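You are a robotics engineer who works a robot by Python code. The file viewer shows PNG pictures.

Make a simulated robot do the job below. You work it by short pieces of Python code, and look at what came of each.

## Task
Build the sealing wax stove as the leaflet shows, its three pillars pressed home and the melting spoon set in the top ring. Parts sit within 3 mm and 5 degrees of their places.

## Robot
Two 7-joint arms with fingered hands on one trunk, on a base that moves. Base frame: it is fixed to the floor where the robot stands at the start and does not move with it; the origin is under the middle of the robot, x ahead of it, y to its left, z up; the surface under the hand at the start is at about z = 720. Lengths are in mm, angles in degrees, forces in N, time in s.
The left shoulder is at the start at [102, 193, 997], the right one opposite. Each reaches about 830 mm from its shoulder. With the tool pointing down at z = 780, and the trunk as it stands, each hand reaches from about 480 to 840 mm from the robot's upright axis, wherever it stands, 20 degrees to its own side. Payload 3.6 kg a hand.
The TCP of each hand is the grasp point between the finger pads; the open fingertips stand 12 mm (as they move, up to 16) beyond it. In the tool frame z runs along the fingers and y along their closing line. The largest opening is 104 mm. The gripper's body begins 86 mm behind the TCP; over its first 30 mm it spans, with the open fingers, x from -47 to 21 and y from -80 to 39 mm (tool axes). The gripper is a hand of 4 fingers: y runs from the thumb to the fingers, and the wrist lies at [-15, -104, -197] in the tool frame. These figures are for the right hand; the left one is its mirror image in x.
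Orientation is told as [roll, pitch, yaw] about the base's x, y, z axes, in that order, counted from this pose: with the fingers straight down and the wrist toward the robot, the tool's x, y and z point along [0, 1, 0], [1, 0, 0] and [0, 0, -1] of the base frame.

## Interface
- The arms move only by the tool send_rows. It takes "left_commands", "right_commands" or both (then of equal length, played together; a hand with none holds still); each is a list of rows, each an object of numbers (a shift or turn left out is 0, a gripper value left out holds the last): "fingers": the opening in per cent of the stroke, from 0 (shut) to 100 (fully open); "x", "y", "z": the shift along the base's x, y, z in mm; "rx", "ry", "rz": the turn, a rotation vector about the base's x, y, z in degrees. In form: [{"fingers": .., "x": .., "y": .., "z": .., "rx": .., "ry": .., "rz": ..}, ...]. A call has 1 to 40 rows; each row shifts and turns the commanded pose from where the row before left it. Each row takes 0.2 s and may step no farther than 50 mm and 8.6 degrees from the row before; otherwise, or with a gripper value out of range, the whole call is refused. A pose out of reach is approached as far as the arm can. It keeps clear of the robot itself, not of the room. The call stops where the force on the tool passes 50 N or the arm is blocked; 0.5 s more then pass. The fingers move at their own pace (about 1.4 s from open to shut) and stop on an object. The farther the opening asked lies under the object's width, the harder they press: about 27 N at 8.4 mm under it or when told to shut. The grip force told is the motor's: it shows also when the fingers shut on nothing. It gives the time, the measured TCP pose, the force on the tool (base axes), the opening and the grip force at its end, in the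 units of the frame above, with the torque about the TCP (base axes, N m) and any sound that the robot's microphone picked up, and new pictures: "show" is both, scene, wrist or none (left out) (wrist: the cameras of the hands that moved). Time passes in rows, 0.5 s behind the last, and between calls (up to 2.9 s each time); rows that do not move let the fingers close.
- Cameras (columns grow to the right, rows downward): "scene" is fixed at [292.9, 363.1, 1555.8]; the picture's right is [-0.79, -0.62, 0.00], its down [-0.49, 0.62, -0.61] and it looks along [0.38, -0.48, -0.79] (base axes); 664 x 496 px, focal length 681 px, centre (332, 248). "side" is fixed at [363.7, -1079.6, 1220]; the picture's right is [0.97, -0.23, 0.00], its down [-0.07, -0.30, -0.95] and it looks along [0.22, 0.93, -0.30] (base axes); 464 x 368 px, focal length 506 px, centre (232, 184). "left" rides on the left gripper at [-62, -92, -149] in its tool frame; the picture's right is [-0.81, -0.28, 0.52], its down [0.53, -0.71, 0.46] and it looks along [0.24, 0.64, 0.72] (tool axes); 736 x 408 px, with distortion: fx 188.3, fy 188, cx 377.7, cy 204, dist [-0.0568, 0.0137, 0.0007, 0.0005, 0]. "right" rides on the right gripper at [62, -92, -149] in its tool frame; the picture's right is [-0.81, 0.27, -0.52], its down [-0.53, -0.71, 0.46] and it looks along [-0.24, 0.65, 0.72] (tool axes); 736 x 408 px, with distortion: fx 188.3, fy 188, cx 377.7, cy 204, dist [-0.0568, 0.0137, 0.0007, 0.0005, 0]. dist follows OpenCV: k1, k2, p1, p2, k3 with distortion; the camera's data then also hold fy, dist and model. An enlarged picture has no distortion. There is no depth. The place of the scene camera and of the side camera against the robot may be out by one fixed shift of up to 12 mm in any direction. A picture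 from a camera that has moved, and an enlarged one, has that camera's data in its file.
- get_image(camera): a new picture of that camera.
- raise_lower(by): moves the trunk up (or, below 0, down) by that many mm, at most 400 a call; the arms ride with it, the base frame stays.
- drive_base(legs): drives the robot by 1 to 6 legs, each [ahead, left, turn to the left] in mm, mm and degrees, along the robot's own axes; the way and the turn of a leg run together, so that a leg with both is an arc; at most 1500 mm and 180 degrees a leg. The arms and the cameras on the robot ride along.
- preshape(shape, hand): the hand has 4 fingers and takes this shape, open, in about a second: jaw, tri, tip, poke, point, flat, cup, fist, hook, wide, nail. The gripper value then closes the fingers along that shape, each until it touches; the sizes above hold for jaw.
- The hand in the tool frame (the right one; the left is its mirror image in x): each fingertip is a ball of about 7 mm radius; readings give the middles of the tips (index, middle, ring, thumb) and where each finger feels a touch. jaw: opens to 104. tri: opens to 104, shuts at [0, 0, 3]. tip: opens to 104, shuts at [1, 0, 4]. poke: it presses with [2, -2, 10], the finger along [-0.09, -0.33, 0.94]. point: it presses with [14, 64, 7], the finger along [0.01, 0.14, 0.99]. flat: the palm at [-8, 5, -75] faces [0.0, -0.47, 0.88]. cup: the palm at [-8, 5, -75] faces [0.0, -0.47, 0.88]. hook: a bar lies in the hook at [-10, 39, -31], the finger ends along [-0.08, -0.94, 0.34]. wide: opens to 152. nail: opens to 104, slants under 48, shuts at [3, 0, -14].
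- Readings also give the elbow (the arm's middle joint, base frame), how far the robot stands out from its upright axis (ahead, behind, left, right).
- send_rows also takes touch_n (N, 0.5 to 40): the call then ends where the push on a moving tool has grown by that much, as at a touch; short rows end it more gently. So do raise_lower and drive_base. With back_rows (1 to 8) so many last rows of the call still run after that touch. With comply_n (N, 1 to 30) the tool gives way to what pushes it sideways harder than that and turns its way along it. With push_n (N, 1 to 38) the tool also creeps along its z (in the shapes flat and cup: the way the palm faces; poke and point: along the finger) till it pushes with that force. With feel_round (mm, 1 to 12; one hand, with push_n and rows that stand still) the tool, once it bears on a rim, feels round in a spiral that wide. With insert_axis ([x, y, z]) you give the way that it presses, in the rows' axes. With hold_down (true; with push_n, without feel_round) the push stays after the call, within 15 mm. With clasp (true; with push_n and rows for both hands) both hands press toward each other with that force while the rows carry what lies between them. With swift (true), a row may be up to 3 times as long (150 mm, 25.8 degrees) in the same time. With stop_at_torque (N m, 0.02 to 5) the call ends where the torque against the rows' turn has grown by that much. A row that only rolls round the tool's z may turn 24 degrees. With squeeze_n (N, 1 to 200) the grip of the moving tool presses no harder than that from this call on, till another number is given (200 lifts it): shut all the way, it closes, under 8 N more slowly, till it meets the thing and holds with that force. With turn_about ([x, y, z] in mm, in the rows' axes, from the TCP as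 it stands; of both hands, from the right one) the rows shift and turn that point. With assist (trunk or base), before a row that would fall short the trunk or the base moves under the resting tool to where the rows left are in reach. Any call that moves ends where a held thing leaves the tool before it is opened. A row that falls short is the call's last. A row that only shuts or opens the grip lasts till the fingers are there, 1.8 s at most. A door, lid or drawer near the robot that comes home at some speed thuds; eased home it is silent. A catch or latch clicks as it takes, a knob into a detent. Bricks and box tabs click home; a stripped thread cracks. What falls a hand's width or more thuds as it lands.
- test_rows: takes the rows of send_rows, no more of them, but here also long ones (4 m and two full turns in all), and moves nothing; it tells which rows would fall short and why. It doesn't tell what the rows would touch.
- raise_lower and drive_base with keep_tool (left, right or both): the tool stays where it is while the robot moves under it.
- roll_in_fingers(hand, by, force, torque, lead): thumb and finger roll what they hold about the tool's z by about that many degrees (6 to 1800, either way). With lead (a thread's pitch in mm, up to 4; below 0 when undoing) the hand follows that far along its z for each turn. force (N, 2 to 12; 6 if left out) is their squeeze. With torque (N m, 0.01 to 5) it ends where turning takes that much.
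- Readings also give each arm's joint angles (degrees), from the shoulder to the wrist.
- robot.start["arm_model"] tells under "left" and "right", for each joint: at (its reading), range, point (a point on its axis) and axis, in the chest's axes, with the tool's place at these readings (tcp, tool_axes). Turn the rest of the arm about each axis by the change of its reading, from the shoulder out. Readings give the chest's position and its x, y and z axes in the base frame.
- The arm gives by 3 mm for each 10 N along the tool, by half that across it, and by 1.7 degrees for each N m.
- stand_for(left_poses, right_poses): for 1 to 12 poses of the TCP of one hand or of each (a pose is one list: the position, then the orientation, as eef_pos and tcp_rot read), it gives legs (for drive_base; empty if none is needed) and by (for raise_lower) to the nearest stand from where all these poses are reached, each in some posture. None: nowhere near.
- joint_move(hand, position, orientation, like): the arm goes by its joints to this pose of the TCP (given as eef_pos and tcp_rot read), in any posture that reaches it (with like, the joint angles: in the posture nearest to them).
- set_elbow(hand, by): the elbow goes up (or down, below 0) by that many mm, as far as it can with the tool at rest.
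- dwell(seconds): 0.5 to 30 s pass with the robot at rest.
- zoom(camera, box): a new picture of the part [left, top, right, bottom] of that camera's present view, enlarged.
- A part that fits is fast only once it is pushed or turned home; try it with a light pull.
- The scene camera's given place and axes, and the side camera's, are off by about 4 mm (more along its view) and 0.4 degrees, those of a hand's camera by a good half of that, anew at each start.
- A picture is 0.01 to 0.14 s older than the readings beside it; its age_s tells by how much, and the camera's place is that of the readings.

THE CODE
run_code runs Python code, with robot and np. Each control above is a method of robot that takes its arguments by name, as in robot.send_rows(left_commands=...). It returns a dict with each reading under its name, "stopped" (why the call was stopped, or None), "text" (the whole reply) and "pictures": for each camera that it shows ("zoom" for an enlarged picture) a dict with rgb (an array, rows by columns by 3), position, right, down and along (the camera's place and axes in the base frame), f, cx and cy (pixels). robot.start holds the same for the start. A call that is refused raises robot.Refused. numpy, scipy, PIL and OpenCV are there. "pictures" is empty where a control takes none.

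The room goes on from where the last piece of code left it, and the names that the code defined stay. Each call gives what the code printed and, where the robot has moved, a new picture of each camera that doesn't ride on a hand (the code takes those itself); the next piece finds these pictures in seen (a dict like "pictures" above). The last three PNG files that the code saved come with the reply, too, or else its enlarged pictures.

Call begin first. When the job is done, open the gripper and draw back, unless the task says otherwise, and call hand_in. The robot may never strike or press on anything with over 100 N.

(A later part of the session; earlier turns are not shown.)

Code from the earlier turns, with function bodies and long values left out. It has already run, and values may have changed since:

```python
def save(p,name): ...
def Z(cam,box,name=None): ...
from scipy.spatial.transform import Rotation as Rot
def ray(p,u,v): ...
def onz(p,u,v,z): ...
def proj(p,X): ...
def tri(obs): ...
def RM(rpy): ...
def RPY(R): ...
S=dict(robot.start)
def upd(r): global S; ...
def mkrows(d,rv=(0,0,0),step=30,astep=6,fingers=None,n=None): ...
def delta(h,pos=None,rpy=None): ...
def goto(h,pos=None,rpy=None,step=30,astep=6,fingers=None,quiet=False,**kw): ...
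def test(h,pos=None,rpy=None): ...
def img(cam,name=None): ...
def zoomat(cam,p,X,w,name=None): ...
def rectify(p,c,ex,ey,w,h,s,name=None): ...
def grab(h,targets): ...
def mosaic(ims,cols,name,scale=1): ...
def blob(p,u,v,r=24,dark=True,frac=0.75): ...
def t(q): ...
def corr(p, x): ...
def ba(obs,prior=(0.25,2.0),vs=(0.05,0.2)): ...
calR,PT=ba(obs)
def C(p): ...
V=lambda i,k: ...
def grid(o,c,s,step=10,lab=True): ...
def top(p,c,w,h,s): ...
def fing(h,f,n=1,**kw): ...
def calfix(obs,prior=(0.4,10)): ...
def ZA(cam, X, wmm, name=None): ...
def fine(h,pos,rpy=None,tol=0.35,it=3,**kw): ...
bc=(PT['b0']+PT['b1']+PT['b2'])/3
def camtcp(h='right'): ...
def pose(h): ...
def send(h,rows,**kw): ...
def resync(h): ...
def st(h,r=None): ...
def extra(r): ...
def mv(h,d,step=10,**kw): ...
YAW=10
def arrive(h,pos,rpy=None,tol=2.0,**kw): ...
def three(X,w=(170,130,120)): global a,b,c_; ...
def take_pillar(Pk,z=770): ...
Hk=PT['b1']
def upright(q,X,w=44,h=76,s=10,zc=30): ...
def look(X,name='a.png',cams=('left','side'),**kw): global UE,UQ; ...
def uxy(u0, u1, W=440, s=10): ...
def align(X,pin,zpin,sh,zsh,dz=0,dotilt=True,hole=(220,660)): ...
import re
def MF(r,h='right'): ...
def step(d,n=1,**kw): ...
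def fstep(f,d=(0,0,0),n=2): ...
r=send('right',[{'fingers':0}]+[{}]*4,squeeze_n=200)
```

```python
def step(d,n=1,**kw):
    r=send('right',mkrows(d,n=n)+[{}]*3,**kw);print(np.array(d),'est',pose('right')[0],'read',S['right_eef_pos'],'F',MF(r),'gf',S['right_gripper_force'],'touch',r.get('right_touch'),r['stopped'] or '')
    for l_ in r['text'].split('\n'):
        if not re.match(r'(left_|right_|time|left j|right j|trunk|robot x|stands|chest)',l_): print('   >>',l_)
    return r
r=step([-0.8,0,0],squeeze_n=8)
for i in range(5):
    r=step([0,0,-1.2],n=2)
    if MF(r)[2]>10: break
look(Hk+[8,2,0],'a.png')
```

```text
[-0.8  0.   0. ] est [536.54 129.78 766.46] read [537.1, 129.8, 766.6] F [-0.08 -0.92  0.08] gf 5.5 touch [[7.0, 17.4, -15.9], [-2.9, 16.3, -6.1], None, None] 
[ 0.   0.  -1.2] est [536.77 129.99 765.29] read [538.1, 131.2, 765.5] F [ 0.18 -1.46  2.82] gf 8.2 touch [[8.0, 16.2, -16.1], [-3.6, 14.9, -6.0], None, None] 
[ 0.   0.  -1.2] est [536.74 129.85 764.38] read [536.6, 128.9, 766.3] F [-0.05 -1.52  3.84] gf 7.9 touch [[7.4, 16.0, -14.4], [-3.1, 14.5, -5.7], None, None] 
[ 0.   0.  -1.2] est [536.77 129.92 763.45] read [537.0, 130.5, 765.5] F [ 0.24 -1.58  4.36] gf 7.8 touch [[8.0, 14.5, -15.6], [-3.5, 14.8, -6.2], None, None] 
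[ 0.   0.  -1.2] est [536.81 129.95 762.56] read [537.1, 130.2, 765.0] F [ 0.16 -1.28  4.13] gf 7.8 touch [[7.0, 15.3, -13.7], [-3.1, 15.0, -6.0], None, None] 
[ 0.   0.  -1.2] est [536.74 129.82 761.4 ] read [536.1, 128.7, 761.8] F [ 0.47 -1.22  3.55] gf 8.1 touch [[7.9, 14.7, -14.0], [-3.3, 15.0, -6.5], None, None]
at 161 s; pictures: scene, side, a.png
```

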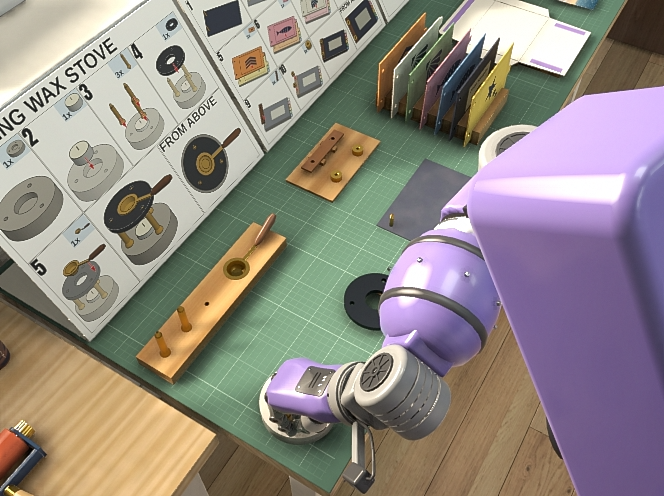

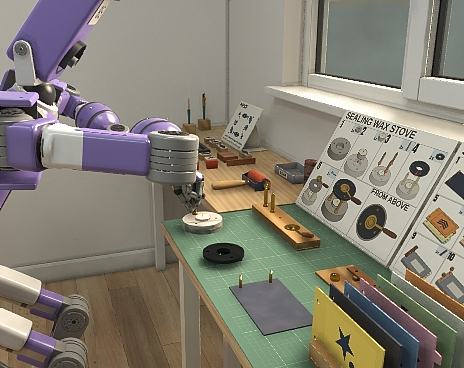

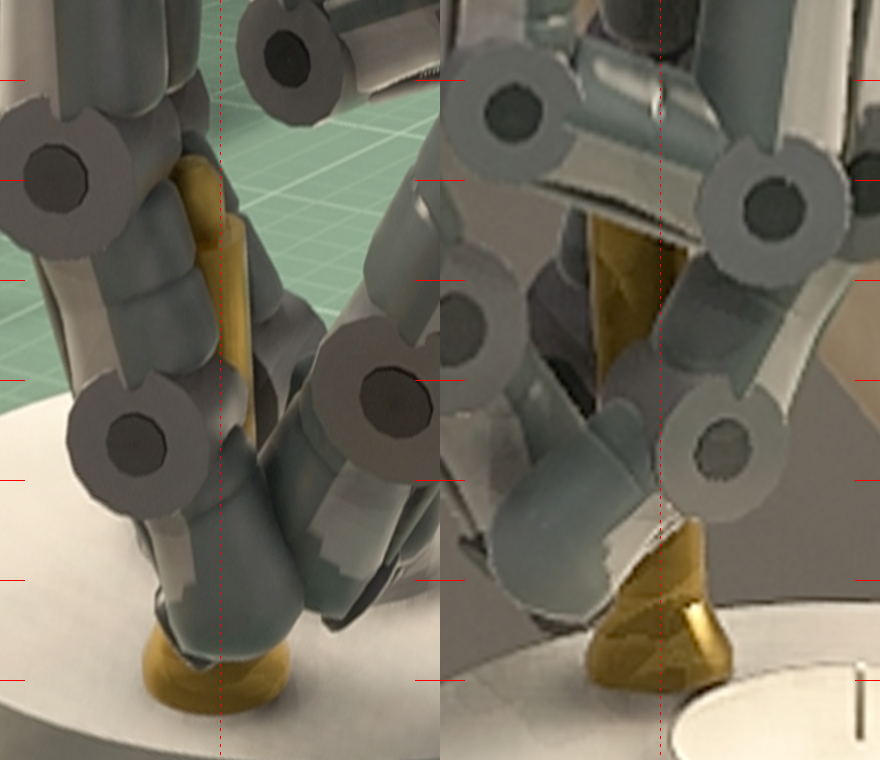

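```python
X=np.array([568,100,750.])
l=ZA('left',X,220);a=ZA('right',X,170);b=ZA('scene',X,130);c_=ZA('side',X,110)
mosaic([top(q,[568,98,742.1],120,120,5) for q in (l,a,b,c_)],2,'a.png')
P0=np.array([553,130,765.]);p_,R_=pose('right')
Rz=Rot.from_euler('z',36,degrees=True).as_matrix()
test('right',P0+Rz@(p_-P0),RPY(Rz@R_))
print(S['right_joint angles'])
```

```text
every row is in reach
right fingertips at the last pose, as now bent (base frame): [[537.0, 132.0, 756.0], [546.0, 114.0, 759.0], [550.0, 99.0, 826.0], [539.0, 123.0, 760.0]]
[124.4, 26.0, -96.7, 128.8, -137.6, 90.7, -86.0]
at 161 s; pictures: scene, side, a.png
```

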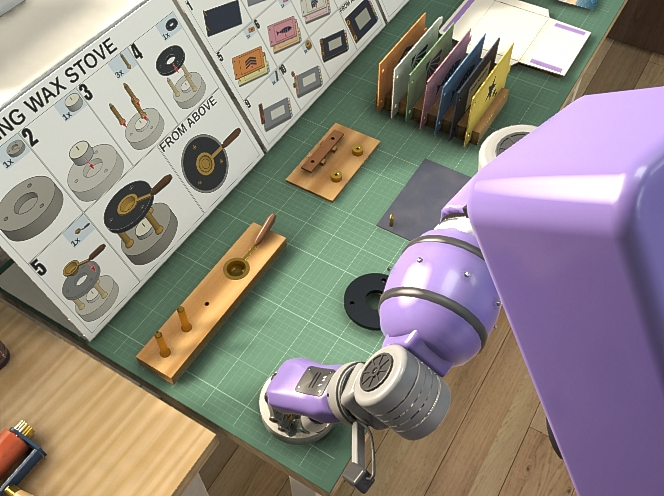

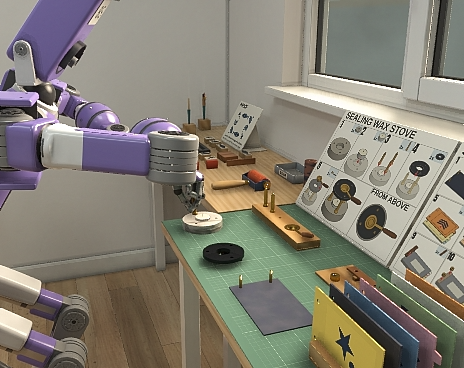

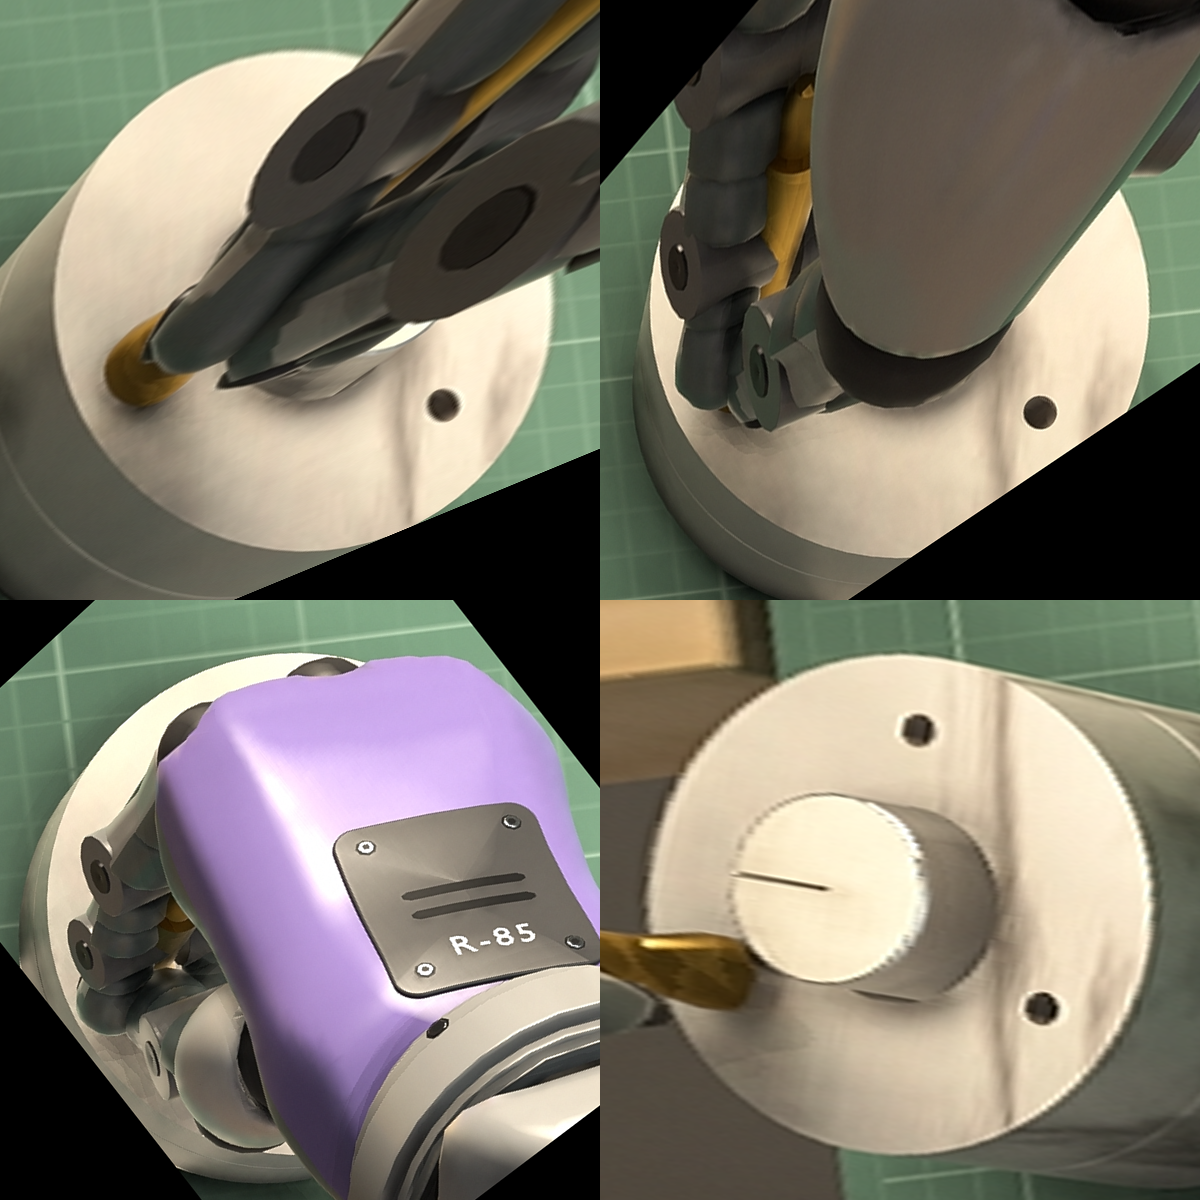

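```python
def rot_about(P0,rv,extra_d=(0,0,0),astep=2.0,fingers=None,h='right',**kw):
    p_,R_=pose(h);rv=np.array(rv,float);n=int(max(1,np.ceil(np.linalg.norm(rv)/astep)));rows=[];prev=p_
    for i in range(1,n+1):
        q=P0+Rot.from_rotvec(rv*i/n,degrees=True).as_matrix()@(p_-P0)+np.array(extra_d)*i/n
        rows+=mkrows(q-prev,rv/n,n=1,fingers=fingers);prev=q
    r=send(h,rows+[{}]*3,**kw);st(h);print('   F',MF(r,h),r.get(h+'_touch'));return r
r=step([0.5,-0.3,1.2],squeeze_n=5)
H1=np.array([552.7,129.6,742.1])
r=rot_about(H1,[0,0,17])
r=rot_about(H1,[0,0,17])
look(H1,'a.png')
```

```text
[ 0.5 -0.3  1.2] est [537.16 129.46 762.51] read [536.5, 128.9, 761.7] F [-0.3  -0.9   1.48] gf 2.9 touch [[7.8, 15.5, -13.6], [-2.9, 15.2, -5.9], None, None] 
right t 164.5 est [538.  124.9 762.5] [-2.3 -3.2 27. ] read [538.4, 124.8, 762.1] F [-0.8, -0.4, 0.4] T [0.0, 0.02, 0.02] w 0.0 gf 3.5 stop None
   F [ 0.35 -0.86  0.4 ] [[5.9, 14.2, -12.9], [-3.3, 14.8, -5.7], None, None]
right t 167.4 est [540.  120.9 762.6] [-2.4 -3.2 44. ] read [540.2, 121.5, 763.0] F [0.5, -0.2, 0.4] T [0.0, -0.03, 0.0] w 0.0 gf 4.2 stop None
   F [ 0.61 -0.13  0.17] [[6.9, 14.5, -12.7], [-3.4, 15.8, -7.3], None, None]
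at 167 s; pictures: scene, side, a.png
```

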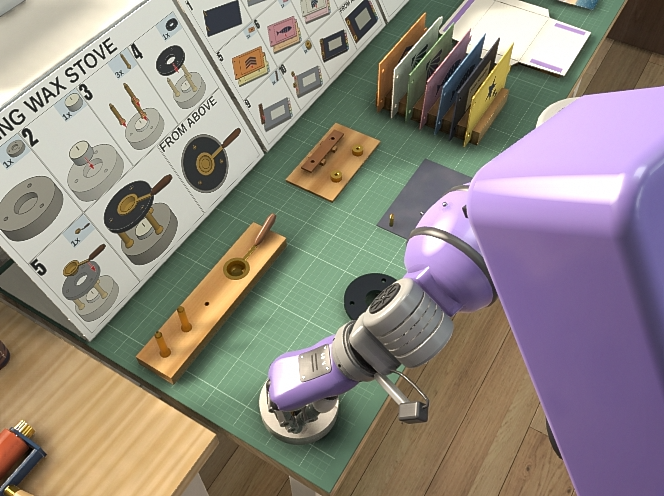

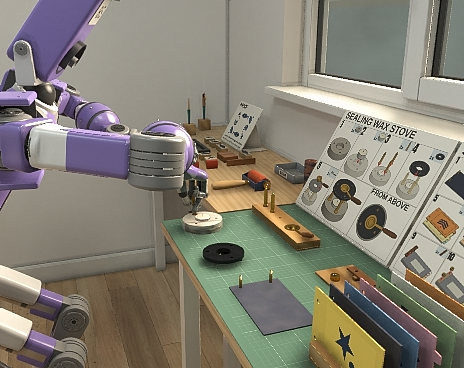

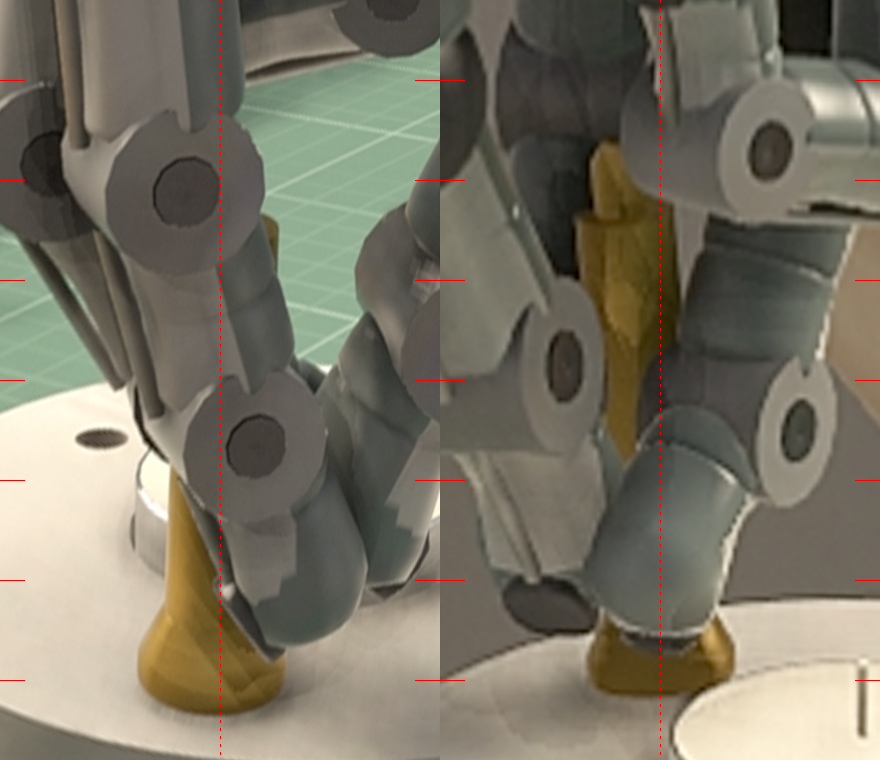

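```python
u=np.array([np.cos(np.radians(44)),np.sin(np.radians(44)),0]);sx=np.array([-u[1],u[0],0])
r=fstep(4,-5.5*u,n=1)
r=fstep(9,-3.0*u,n=1)
p_,R_=pose('right')
W=p_+R_@np.array([1.5,23.5,-5])
r=rot_about(W,-6*sx,astep=1.5)
p_,R_=pose('right');print([ (p_+R_@np.array(f)).round(1) for f in S['right_fingertips']])
look(H1-12*u,'a.png',w=70,h=60,s=8,zc=22)
```

```text
4 [-3.96 -3.82 -0.  ] F [ 0.77 -0.42  0.54] w 5.2 tips [[9.4, 9.6, 4.7], [-6.7, 10.7, 3.4], [-24.8, -8.0, -54.9], [0.3, -9.9, 2.8]] touch [[7.4, 20.9, -18.3], [-2.6, 20.8, -2.1], None, None] 
9 [-2.16 -2.08 -0.  ] F [ 0.52 -0.52  0.94] w 9.7 tips [[9.3, 13.2, 5.1], [-7.5, 11.8, 2.3], [-24.8, -8.0, -54.9], [0.4, -12.4, 2.8]] touch [[6.9, 23.6, -15.3], [-2.7, 23.3, -3.1], None, None] 
right t 172.2 est [534.3 115.4 760. ] [-2.4 -9.1 44. ] read [533.4, 114.6, 759.3] F [-0.2, -0.6, 1.1] T [-0.03, -0.02, -0.02] w 9.3 gf 0.0 stop None
   F [ 0.04 -0.35  0.54] [[6.9, 21.7, -15.2], [-2.4, 22.2, -2.6], None, None]
[array([537.1, 131.2, 756.4]), array([548.7, 117.4, 758.7]), array([537.9,  87.6, 813.9]), array([525.6, 107.4, 755.3])]
at 172 s; pictures: scene, side, a.png
```

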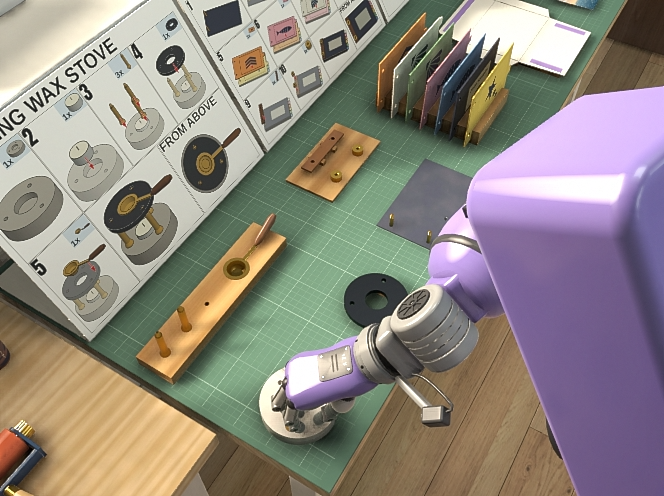

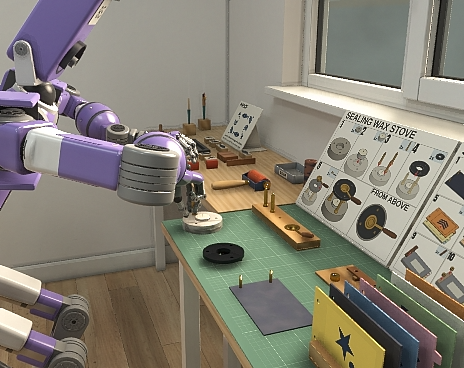

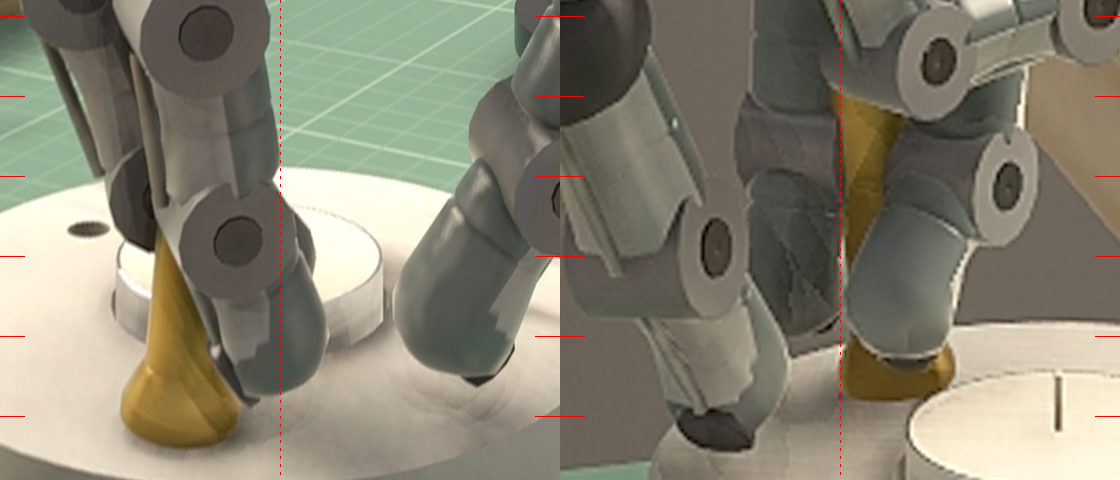

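```python
p_,R_=pose('right');W=p_+R_@np.array([1.5,22,-7])
r=rot_about(W,-4*sx+3*u,extra_d=0.8*u,astep=1.5)
p_,R_=pose('right');print([ (p_+R_@np.array(f)).round(1) for f in S['right_fingertips']])
for i in range(10):
    r=step([0,0,-1.0],n=2)
    if MF(r)[2]>10.5: break
print(S['right_fingertips'])
look(H1-12*u,'a.png',w=70,h=60,s=8,zc=22)
```

```text
right t 173.7 est [535.1 116.9 758.5] [  0.7 -13.1  43.4] read [535.5, 116.9, 758.5] F [0.8, -1.3, 1.1] T [-0.02, -0.04, -0.01] w 8.7 gf 0.0 stop None
   F [ 0.72 -1.44  0.09] [[7.4, 24.5, -20.2], [-3.0, 20.1, 0.2], None, None]
[array([537.9, 133. , 756.4]), array([550. , 118.6, 756.9]), array([537.9,  84.6, 809.9]), array([526.5, 109.4, 753. ])]
[ 0.  0. -1.] est [535.13 116.76 757.49] read [535.2, 115.5, 757.1] F [ 0.46 -0.91  0.62] gf 0.0 touch [[7.2, 24.8, -20.9], [-3.2, 20.2, -2.2], None, None] 
[ 0.  0. -1.] est [535.17 116.65 756.51] read [535.5, 115.7, 756.7] F [-0.66 -1.79  4.41] gf 0.0 touch [[5.2, 19.8, 1.5], [-4.4, 20.8, 1.0], None, [3.2, -14.7, 12.8]] 
[ 0.  0. -1.] est [535.21 116.51 755.63] read [535.6, 115.3, 756.7] F [ 0.95 -0.83  5.58] gf 0.0 touch [[6.4, 19.1, 8.7], [-4.6, 21.4, -1.5], None, [4.0, -15.3, 12.3]] 
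   >> heard: snap
[ 0.  0. -1.] est [535.22 116.46 754.85] read [535.3, 116.0, 756.9] F [ 1.51 -1.28  7.13] gf 0.1 touch [[4.8, 18.8, 4.3], [-3.8, 22.3, -2.6], None, [3.4, -15.1, 12.3]] 
[ 0.  0. -1.] est [535.26 116.42 754.13] read [535.7, 116.0, 756.9] F [ 1.03 -1.11  8.79] gf 0.0 touch [[6.7, 17.1, 8.1], [-4.2, 21.4, -1.8], None, [3.0, -16.6, 12.1]] 
[ 0.  0. -1.] est [535.2  116.54 753.43] read [534.5, 117.8, 756.5] F [ 1.37 -1.09 11.98] gf 0.0 touch [[5.6, 17.9, 5.6], [-3.7, 22.2, -2.7], None, [3.3, -15.1, 12.2]] 
[[9.0, 11.8, 3.9], [-9.3, 11.7, 3.6], [-24.8, -8.0, -54.9], [0.4, -12.4, 2.8]]
at 181 s; pictures: scene, side, a.png
```

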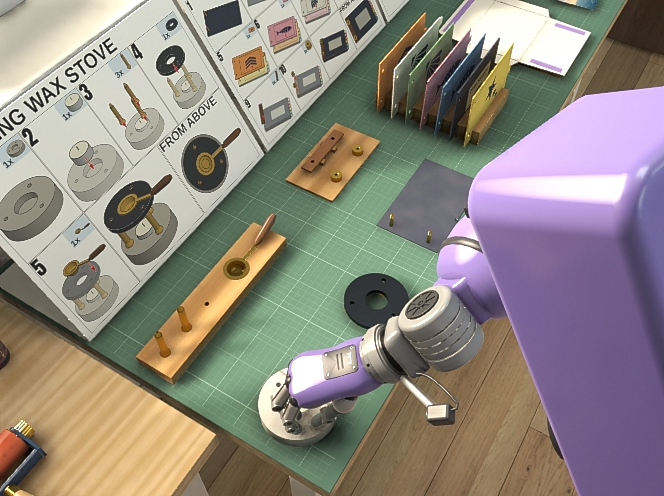

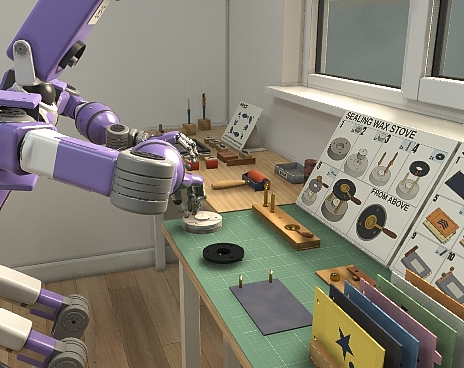

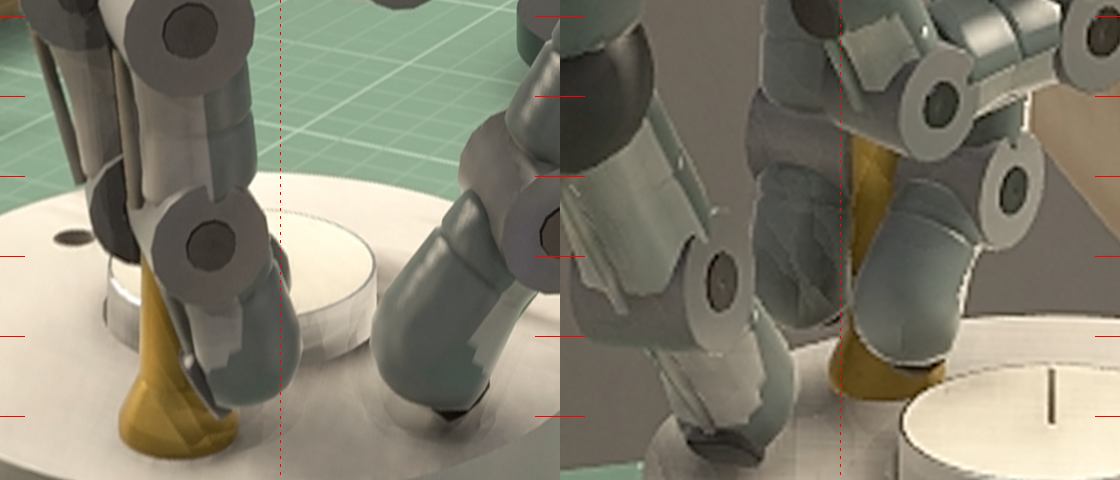

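```python
for f in (15,21):
    r=fstep(f,3.0*u+np.array([0,0,0.5]),n=1)
    if 'heard' in r['text']: print([x for x in r['text'].split('\n') if 'heard' in x])
look(H1-12*u,'a.png',w=70,h=60,s=8,zc=22)
```

```text
15 [2.16 2.08 0.5 ] F [-2.58 -3.89 10.5 ] w 16.3 tips [[9.1, 12.3, 3.1], [-8.5, 14.1, 3.0], [-24.8, -8.0, -54.9], [-0.7, -13.1, 2.1]] touch [[5.4, 16.0, 9.4], [-4.0, 20.3, 1.0], None, [2.9, -16.2, 11.7]] 
21 [2.16 2.08 0.5 ] F [ 3.58  2.34 13.36] w 23.1 tips [[9.8, 19.1, 5.3], [-9.3, 18.2, 4.1], [-24.8, -8.0, -54.9], [-0.5, -21.6, 2.7]] touch [[5.0, 15.3, 4.4], None, None, [4.5, -23.9, 12.1]]
at 184 s; pictures: scene, side, a.png
```

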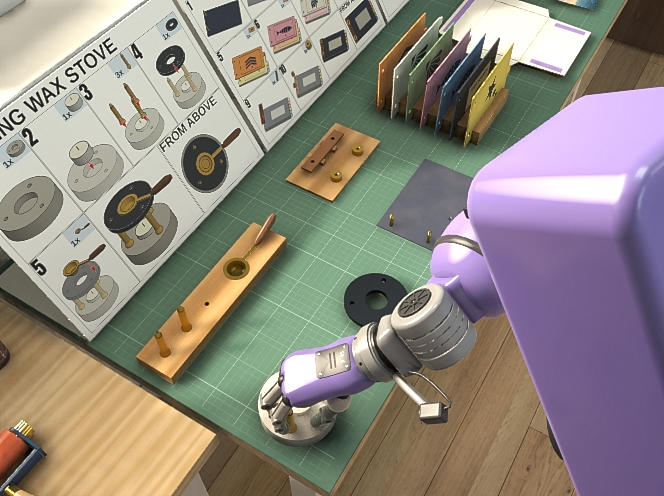

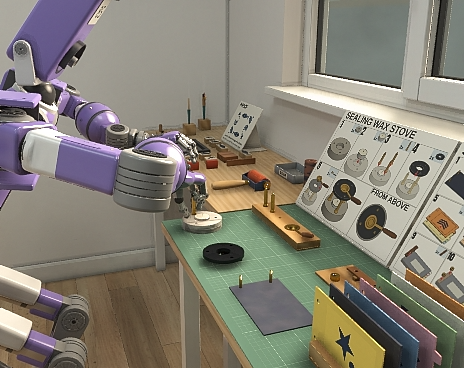

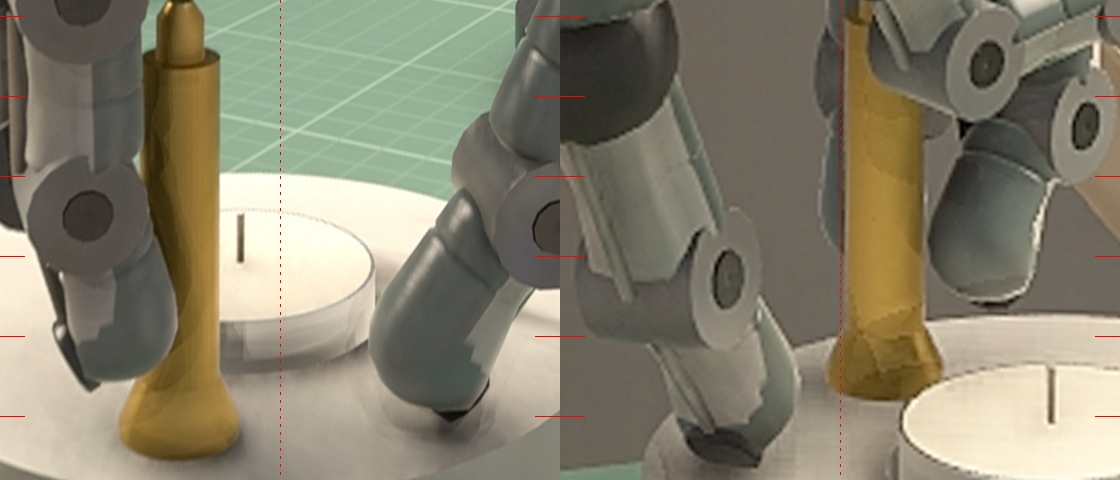

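```python
r=fstep(27,4.0*u+np.array([0,0,2.5]),n=1)
r=step(np.array([0,0,5.0])+0.5*u,n=2)
if r.get('right_touch') is None or all(x is None for x in r['right_touch']):
    mv('right',[0,0,25],step=4,touch_n=2.5);mv('right',[0,0,40],step=8)
look(H1,'a.png')
```

```text
27 [2.88 2.78 2.5 ] F [ 3.09  2.29 11.1 ] w 29.2 tips [[8.3, 22.0, 4.1], [-9.9, 21.0, 3.7], [-24.8, -8.0, -54.9], [-0.3, -23.5, 3.3]] touch [None, None, None, [2.5, -27.3, 12.0]] 
[0.36 0.35 5.  ] est [541.54 124.41 760.9 ] read [541.5, 124.4, 760.8] F [0.12 0.11 2.96] gf 0.0 touch [None, None, None, [4.1, -30.0, 11.4]]
at 187 s; pictures: scene, side, a.png
```

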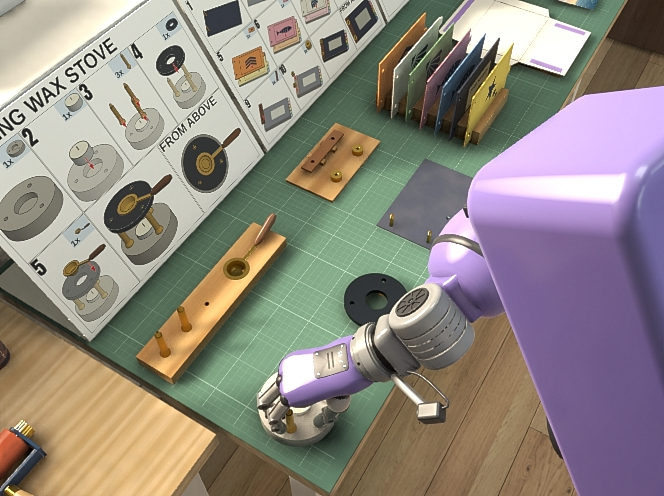

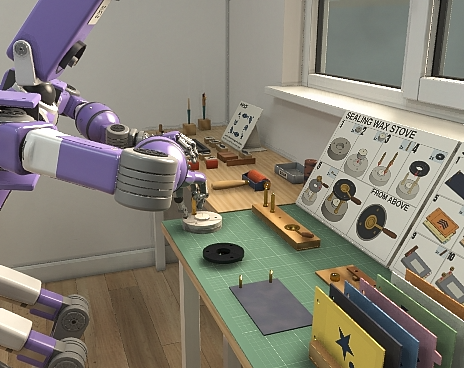

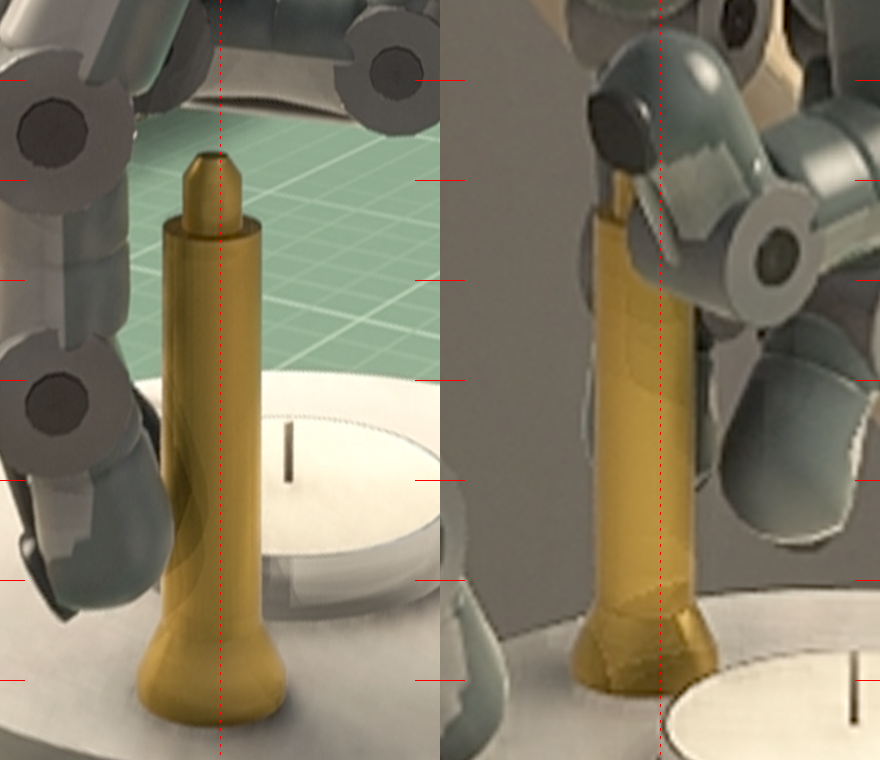

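```python
r=step(np.array([0,0,4.0])+3*u,n=2)
r=step(np.array([0,0,6.0])+3*u,n=3)
assert not any(x is not None for x in (r.get('right_touch') or []))
mv('right',[0,0,25],step=5,touch_n=2.5);mv('right',[0,0,30],step=8)
arrive('right',[600,30,850],[0,0,YAW],step=15,astep=4)
def basefit(guess,which=(0,1,2),show='b.png'):
    # guess: centre x, y and angle of hole 0
    global PT,bc,bang
    X=np.array([guess[0],guess[1],742.1]);b=ZA('scene',X,130);a=ZA('right',X,200);l=ZA('left',X,220)
    hs=lambda g:[np.array([g[0]+35*np.cos(np.radians(g[2]+120*k)),g[1]+35*np.sin(np.radians(g[2]+120*k)),742.1]) for k in range(3)]
    out={}
    for nm,q in(('scene',b),('right',a),('left',l)):
        o=top(q,X,120,120,5);out[nm]=o
        for k in which:
            h0=hs(guess)[k];uu,vv=300-(h0[1]-X[1])*5,300-(h0[0]-X[0])*5
            uu,vv=blob({'rgb':o},uu,vv,r=34,frac=0.72)
            out[nm,k]=np.array([X[0]+(300-vv)/5,X[1]+(300-uu)/5]);print(nm,k,out[nm,k])
    if show: mosaic([out['scene'],out['right']],2,show)
    return out
o=basefit([567.5,99,-4.5],which=(0,2))
look(H1,'a.png')
```

```text
[2.16 2.08 4.  ] est [544.   127.19 764.5 ] read [544.3, 127.9, 764.1] F [-0.21 -0.4   0.15] gf 0.0 touch None 
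[2.16 2.08 6.  ] est [546.1  129.19 770.13] read [546.0, 129.0, 769.4] F [ 0.12 -0.13 -0.03] gf 0.1 touch None 
right t 191.2 est [546.2 129.1 795.1] [  0.7 -13.1  43.4] read [546.5, 128.7, 795.1] F [-0.2, 0.7, -0.5] T [-0.05, -0.01, 0.0] w 26.4 gf 0.0 stop None
right t 192.3 est [546.3 128.9 825.1] [  0.7 -13.1  43.4] read [546.7, 128.1, 824.9] F [-0.2, 0.7, 0.1] T [0.03, -0.06, -0.01] w 26.4 gf 0.1 stop None
right t 194.6 est [600.4  29.8 850.4] [ 0.  -0.   9.9] read [601.0, 29.4, 851.2] F [0.3, 0.4, -1.0] T [-0.01, -0.02, -0.01] w 26.3 gf 0.0 stop None
scene 0 [601.96  99.03]
scene 2 [547.21  72.45]
right 0 [600.76  99.04]
right 2 [546.2   72.76]
left 0 [602.19  97.83]
left 2 [547.67  71.63]
at 195 s; pictures: scene, side, b.png, a.png
```

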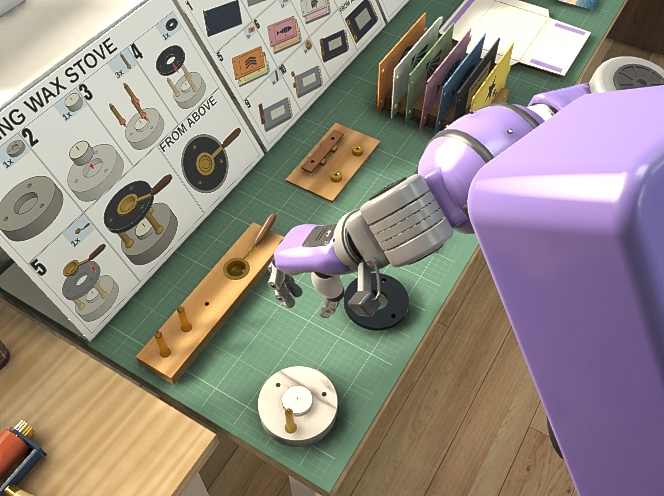

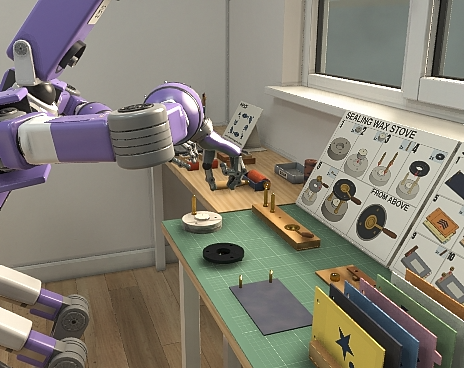

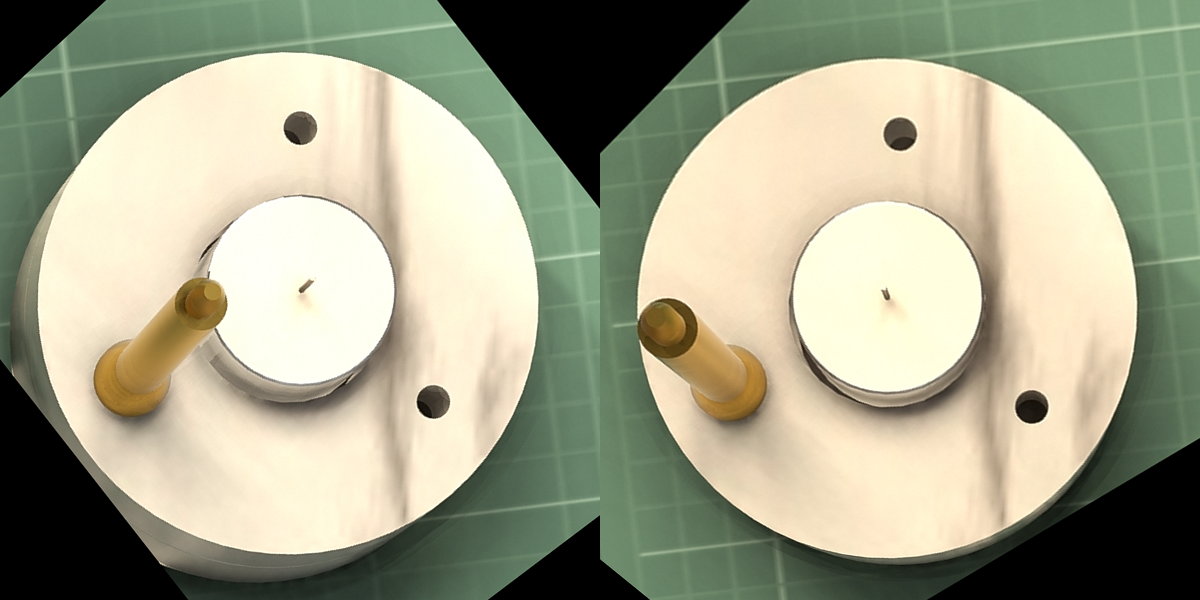

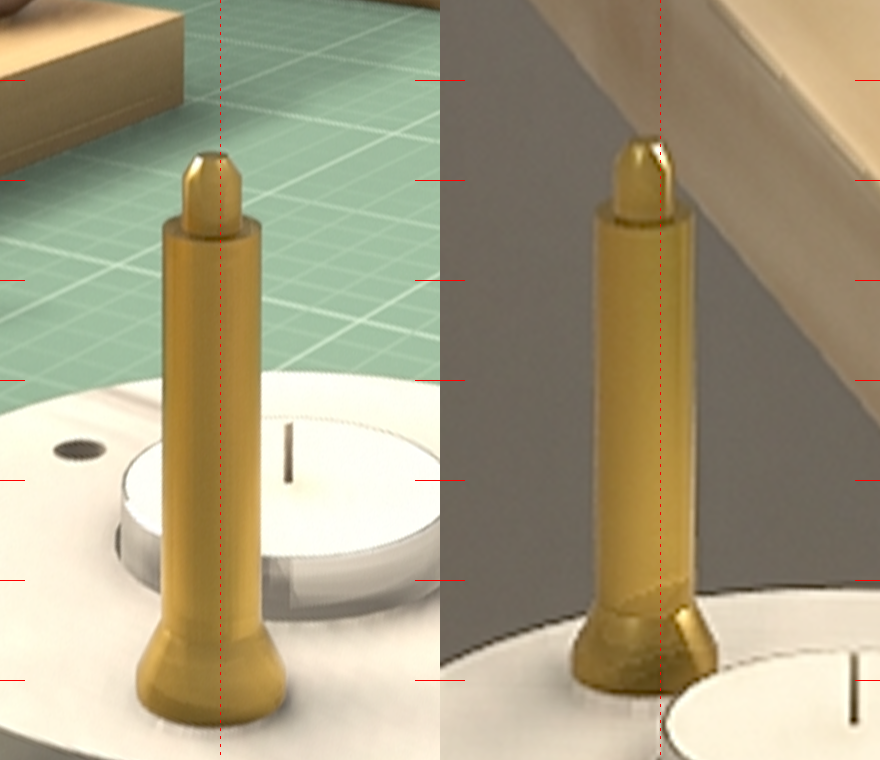

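```python
def setbase(b0,b2):
    global bc,bang
    b0=np.array(b0[:2]);b2=np.array(b2[:2]);d=b0-b2
    bang=np.degrees(np.arctan2(d[1],d[0]))-30
    e=lambda a:35*np.array([np.cos(np.radians(a)),np.sin(np.radians(a))])
    c2=((b0-e(bang))+(b2-e(bang+240)))/2;bc=np.r_[c2,742.1]
    for k in range(3): PT['b%d'%k]=np.r_[c2+e(bang+120*k),742.1]
    print(bc,bang,np.linalg.norm(d),[PT['b%d'%k] for k in range(3)])
setbase(o['scene',0],o['scene',2])
GO=np.array([-1.2,3.5,0])
def take_pillar(Pk,z=770):
    q=Pk-RM([0,0,YAW])@GO
    arrive('right',[q[0],q[1],840],[0,0,YAW],step=20,fingers=28)
    arrive('right',[q[0],q[1],812],[0,0,YAW],step=8)
    arrive('right',[q[0],q[1],790],[0,0,YAW],step=4,touch_n=4)
    arrive('right',[q[0],q[1],z],[0,0,YAW],step=4,touch_n=4)
    send('right',[{'fingers':17}]+[{}]*2,squeeze_n=6)
    r=send('right',[{'fingers':0}]+[{}]*4,squeeze_n=6);st('right');extra(r);print(S['right_fingertips'])
Pk=PT['p1'];take_pillar(Pk)
three(Pk-[0,0,25])
```

```text
[566.94 101.48 742.1 ] -4.097648149592363 60.86356544544433 [array([601.85,  98.98, 742.1 ]), array([551.65, 132.96, 742.1 ]), array([547.32,  72.5 , 742.1 ])]
right t 196.9 est [752.7 110.4 839.7] [ 0.1  0.  10. ] read [753.2, 110.2, 839.3] F [0.7, 0.3, 0.0] T [-0.01, -0.02, 0.02] w 27.2 gf 0.0 stop None
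right t 197.9 est [752.4 110.6 811.9] [ 0. -0. 10.] read [752.5, 110.6, 811.7] F [-0.5, 0.7, -0.8] T [0.04, 0.01, 0.01] w 27.2 gf 0.1 stop None
right t 199.5 est [752.7 110.7 789.7] [ 0.1  0.  10. ] read [753.7, 111.3, 788.7] F [-0.3, -0.4, 0.0] T [0.02, 0.0, 0.01] w 27.2 gf 0.0 stop None
right t 201.0 est [752.3 110.5 770. ] [ 0.  0. 10.] read [751.8, 110.4, 769.9] F [0.0, -0.1, -0.3] T [0.0, 0.04, -0.01] w 27.2 gf 0.0 stop None
right t 204.0 est [752.3 110.5 770. ] [ 0.  0. 10.] read [751.7, 110.4, 769.9] F [0.7, -0.4, 0.4] T [-0.01, -0.01, 0.05] w 0.4 gf 4.1 stop None
['left_mean force: [-0.2, 0.04, -0.02]', 'right_mean force: [-0.13, 0.0, 0.11]', 'right_touch: [[3.8, 2.4, 4.1], [-5.3, 4.0, 4.5], -, [-1.1, -4.0, 2.8]]']
[[8.0, 3.0, 4.3], [-7.9, 8.3, 3.6], [-25.0, -5.6, -62.9], [0.3, -10.9, 2.7]]
at 204 s; pictures: scene, side, a.png, b.png, c.png
```

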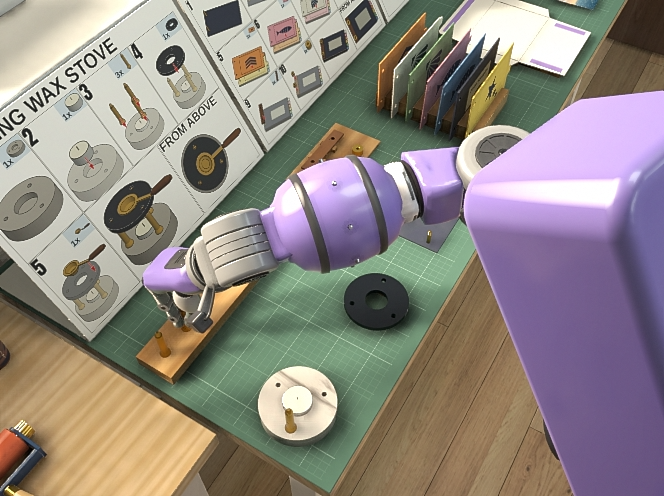

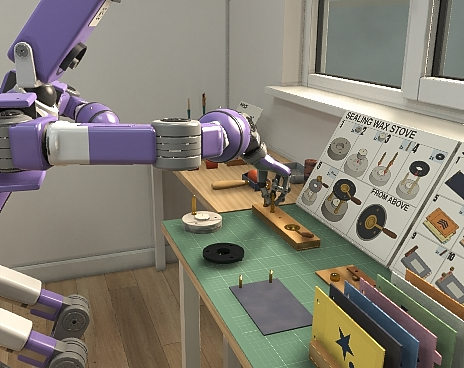

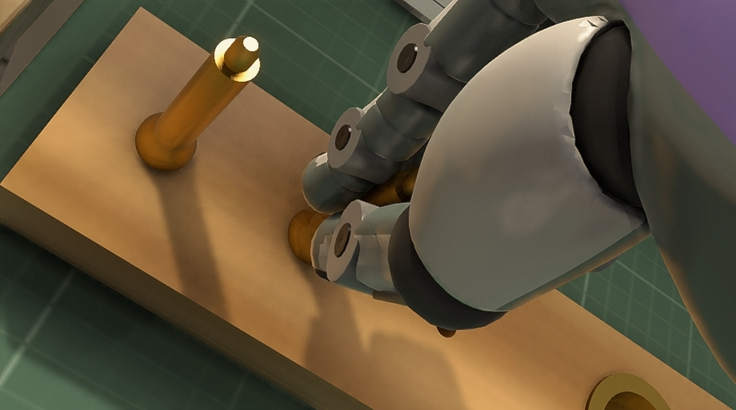

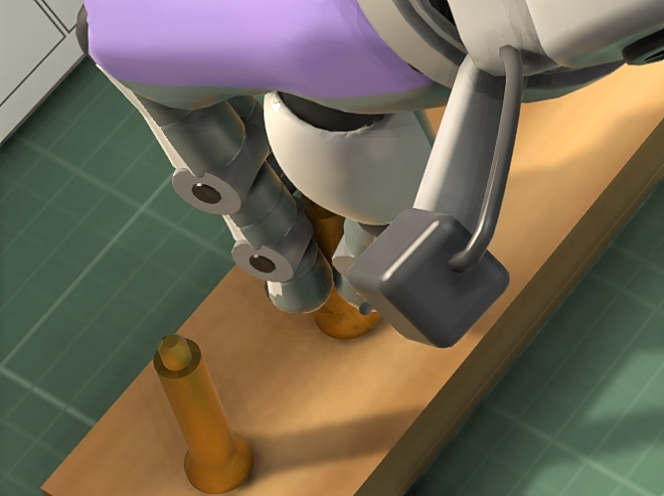

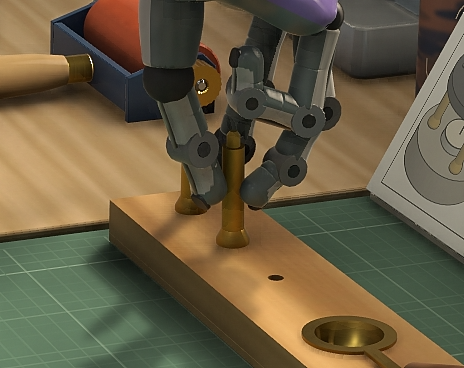

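```python
def carry(Hk):
    r=mv('right',[0,0,14],step=2);extra(r)
    r=mv('right',[0,0,20],step=5);r=mv('right',[0,0,42],step=10);extra(r)
    q=Hk-RM([0,0,YAW])@np.array([-0.8,2.2,0])
    arrive('right',[q[0],q[1],846],[0,0,YAW],step=15)
    r=arrive('right',[q[0],q[1],815],[0,0,YAW],step=6)
    r=arrive('right',[q[0],q[1],786],[0,0,YAW],step=4,touch_n=3);extra(r)
    look(Hk)
Hk=PT['b2'];carry(Hk)
```

```text
right t 205.7 est [752.2 110.5 783.9] [ 0.1  0.  10. ] read [752.0, 110.4, 783.7] F [-0.5, -0.1, -0.7] T [-0.03, 0.02, -0.01] w 0.4 gf 4.2 stop None
['right_touch: [[3.7, 0.7, 4.0], [-5.5, 3.7, 4.5], -, [-0.6, -3.9, 3.3]]']
right t 206.8 est [752.1 110.7 803.9] [ 0.1  0.  10. ] read [751.3, 111.4, 803.7] F [-0.3, 0.7, -0.6] T [0.02, -0.01, -0.02] w 0.4 gf 4.5 stop None
right t 208.2 est [752.  110.6 846.1] [ 0.1  0.  10. ] read [751.5, 110.0, 847.4] F [0.8, 0.1, 0.2] T [0.01, 0.0, 0.0] w 0.4 gf 4.5 stop None
['right_touch: [[3.1, 1.1, 5.4], [-5.3, 4.7, 3.7], -, [-1.3, -4.1, 3.4]]']
right t 211.5 est [545.2  72.4 845.8] [ 0.  -0.1  9.9] read [545.5, 71.4, 845.4] F [-0.2, -0.5, -0.8] T [0.0, 0.01, -0.03] w 2.9 gf 4.1 stop None
right t 213.0 est [544.5  73.  815.2] [ 0.  -0.   9.9] read [543.1, 73.3, 815.9] F [-0.3, 0.2, -0.9] T [0.02, 0.05, -0.02] w 2.9 gf 4.6 stop None
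right t 215.1 est [545.3  73.  785.9] [ 0.  0. 10.] read [546.6, 73.2, 785.7] F [0.3, 0.2, -0.3] T [-0.01, 0.01, 0.0] w 4.4 gf 4.9 stop None
['right_touch: [[3.1, 3.8, 4.6], [-5.5, 5.3, 2.7], -, [-1.3, -3.3, 2.3]]']
at 215 s; pictures: scene, side, a.png
```

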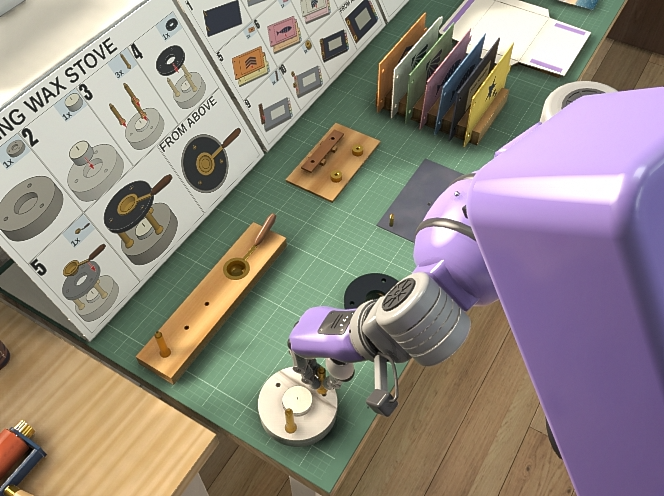

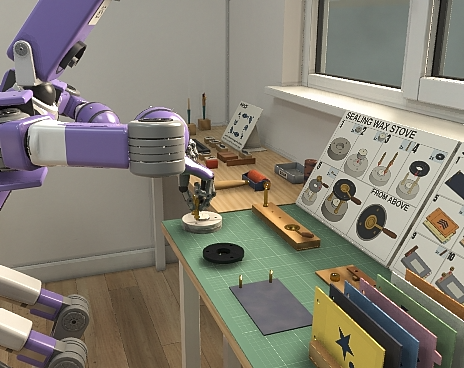

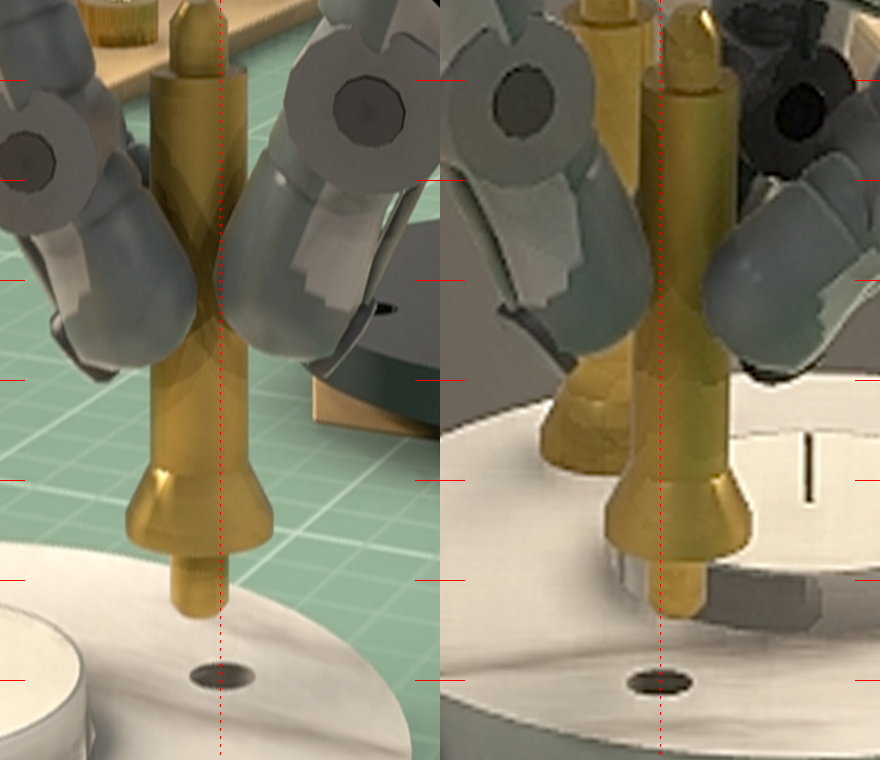

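```python
align(Hk,(199.5,677),9,(198.5,691),60,dz=-4.5,hole=(222.5,660))
look(Hk)
```

```text
pin off [1.92 1.26 9.  ] axis [ 0.02 -0.03  1.  ] rv [-1.86 -1.29  0.  ] d [-2.71 -0.13 -4.59]
right t 216.1 est [542.8  73.2 781.3] [-2.1 -0.9 10.1] read [543.6, 75.1, 781.1] F [0.7, -0.1, -1.1] T [-0.01, -0.03, 0.0] w 4.4 gf 4.2 stop None
at 216 s; pictures: scene, side, a.png
```

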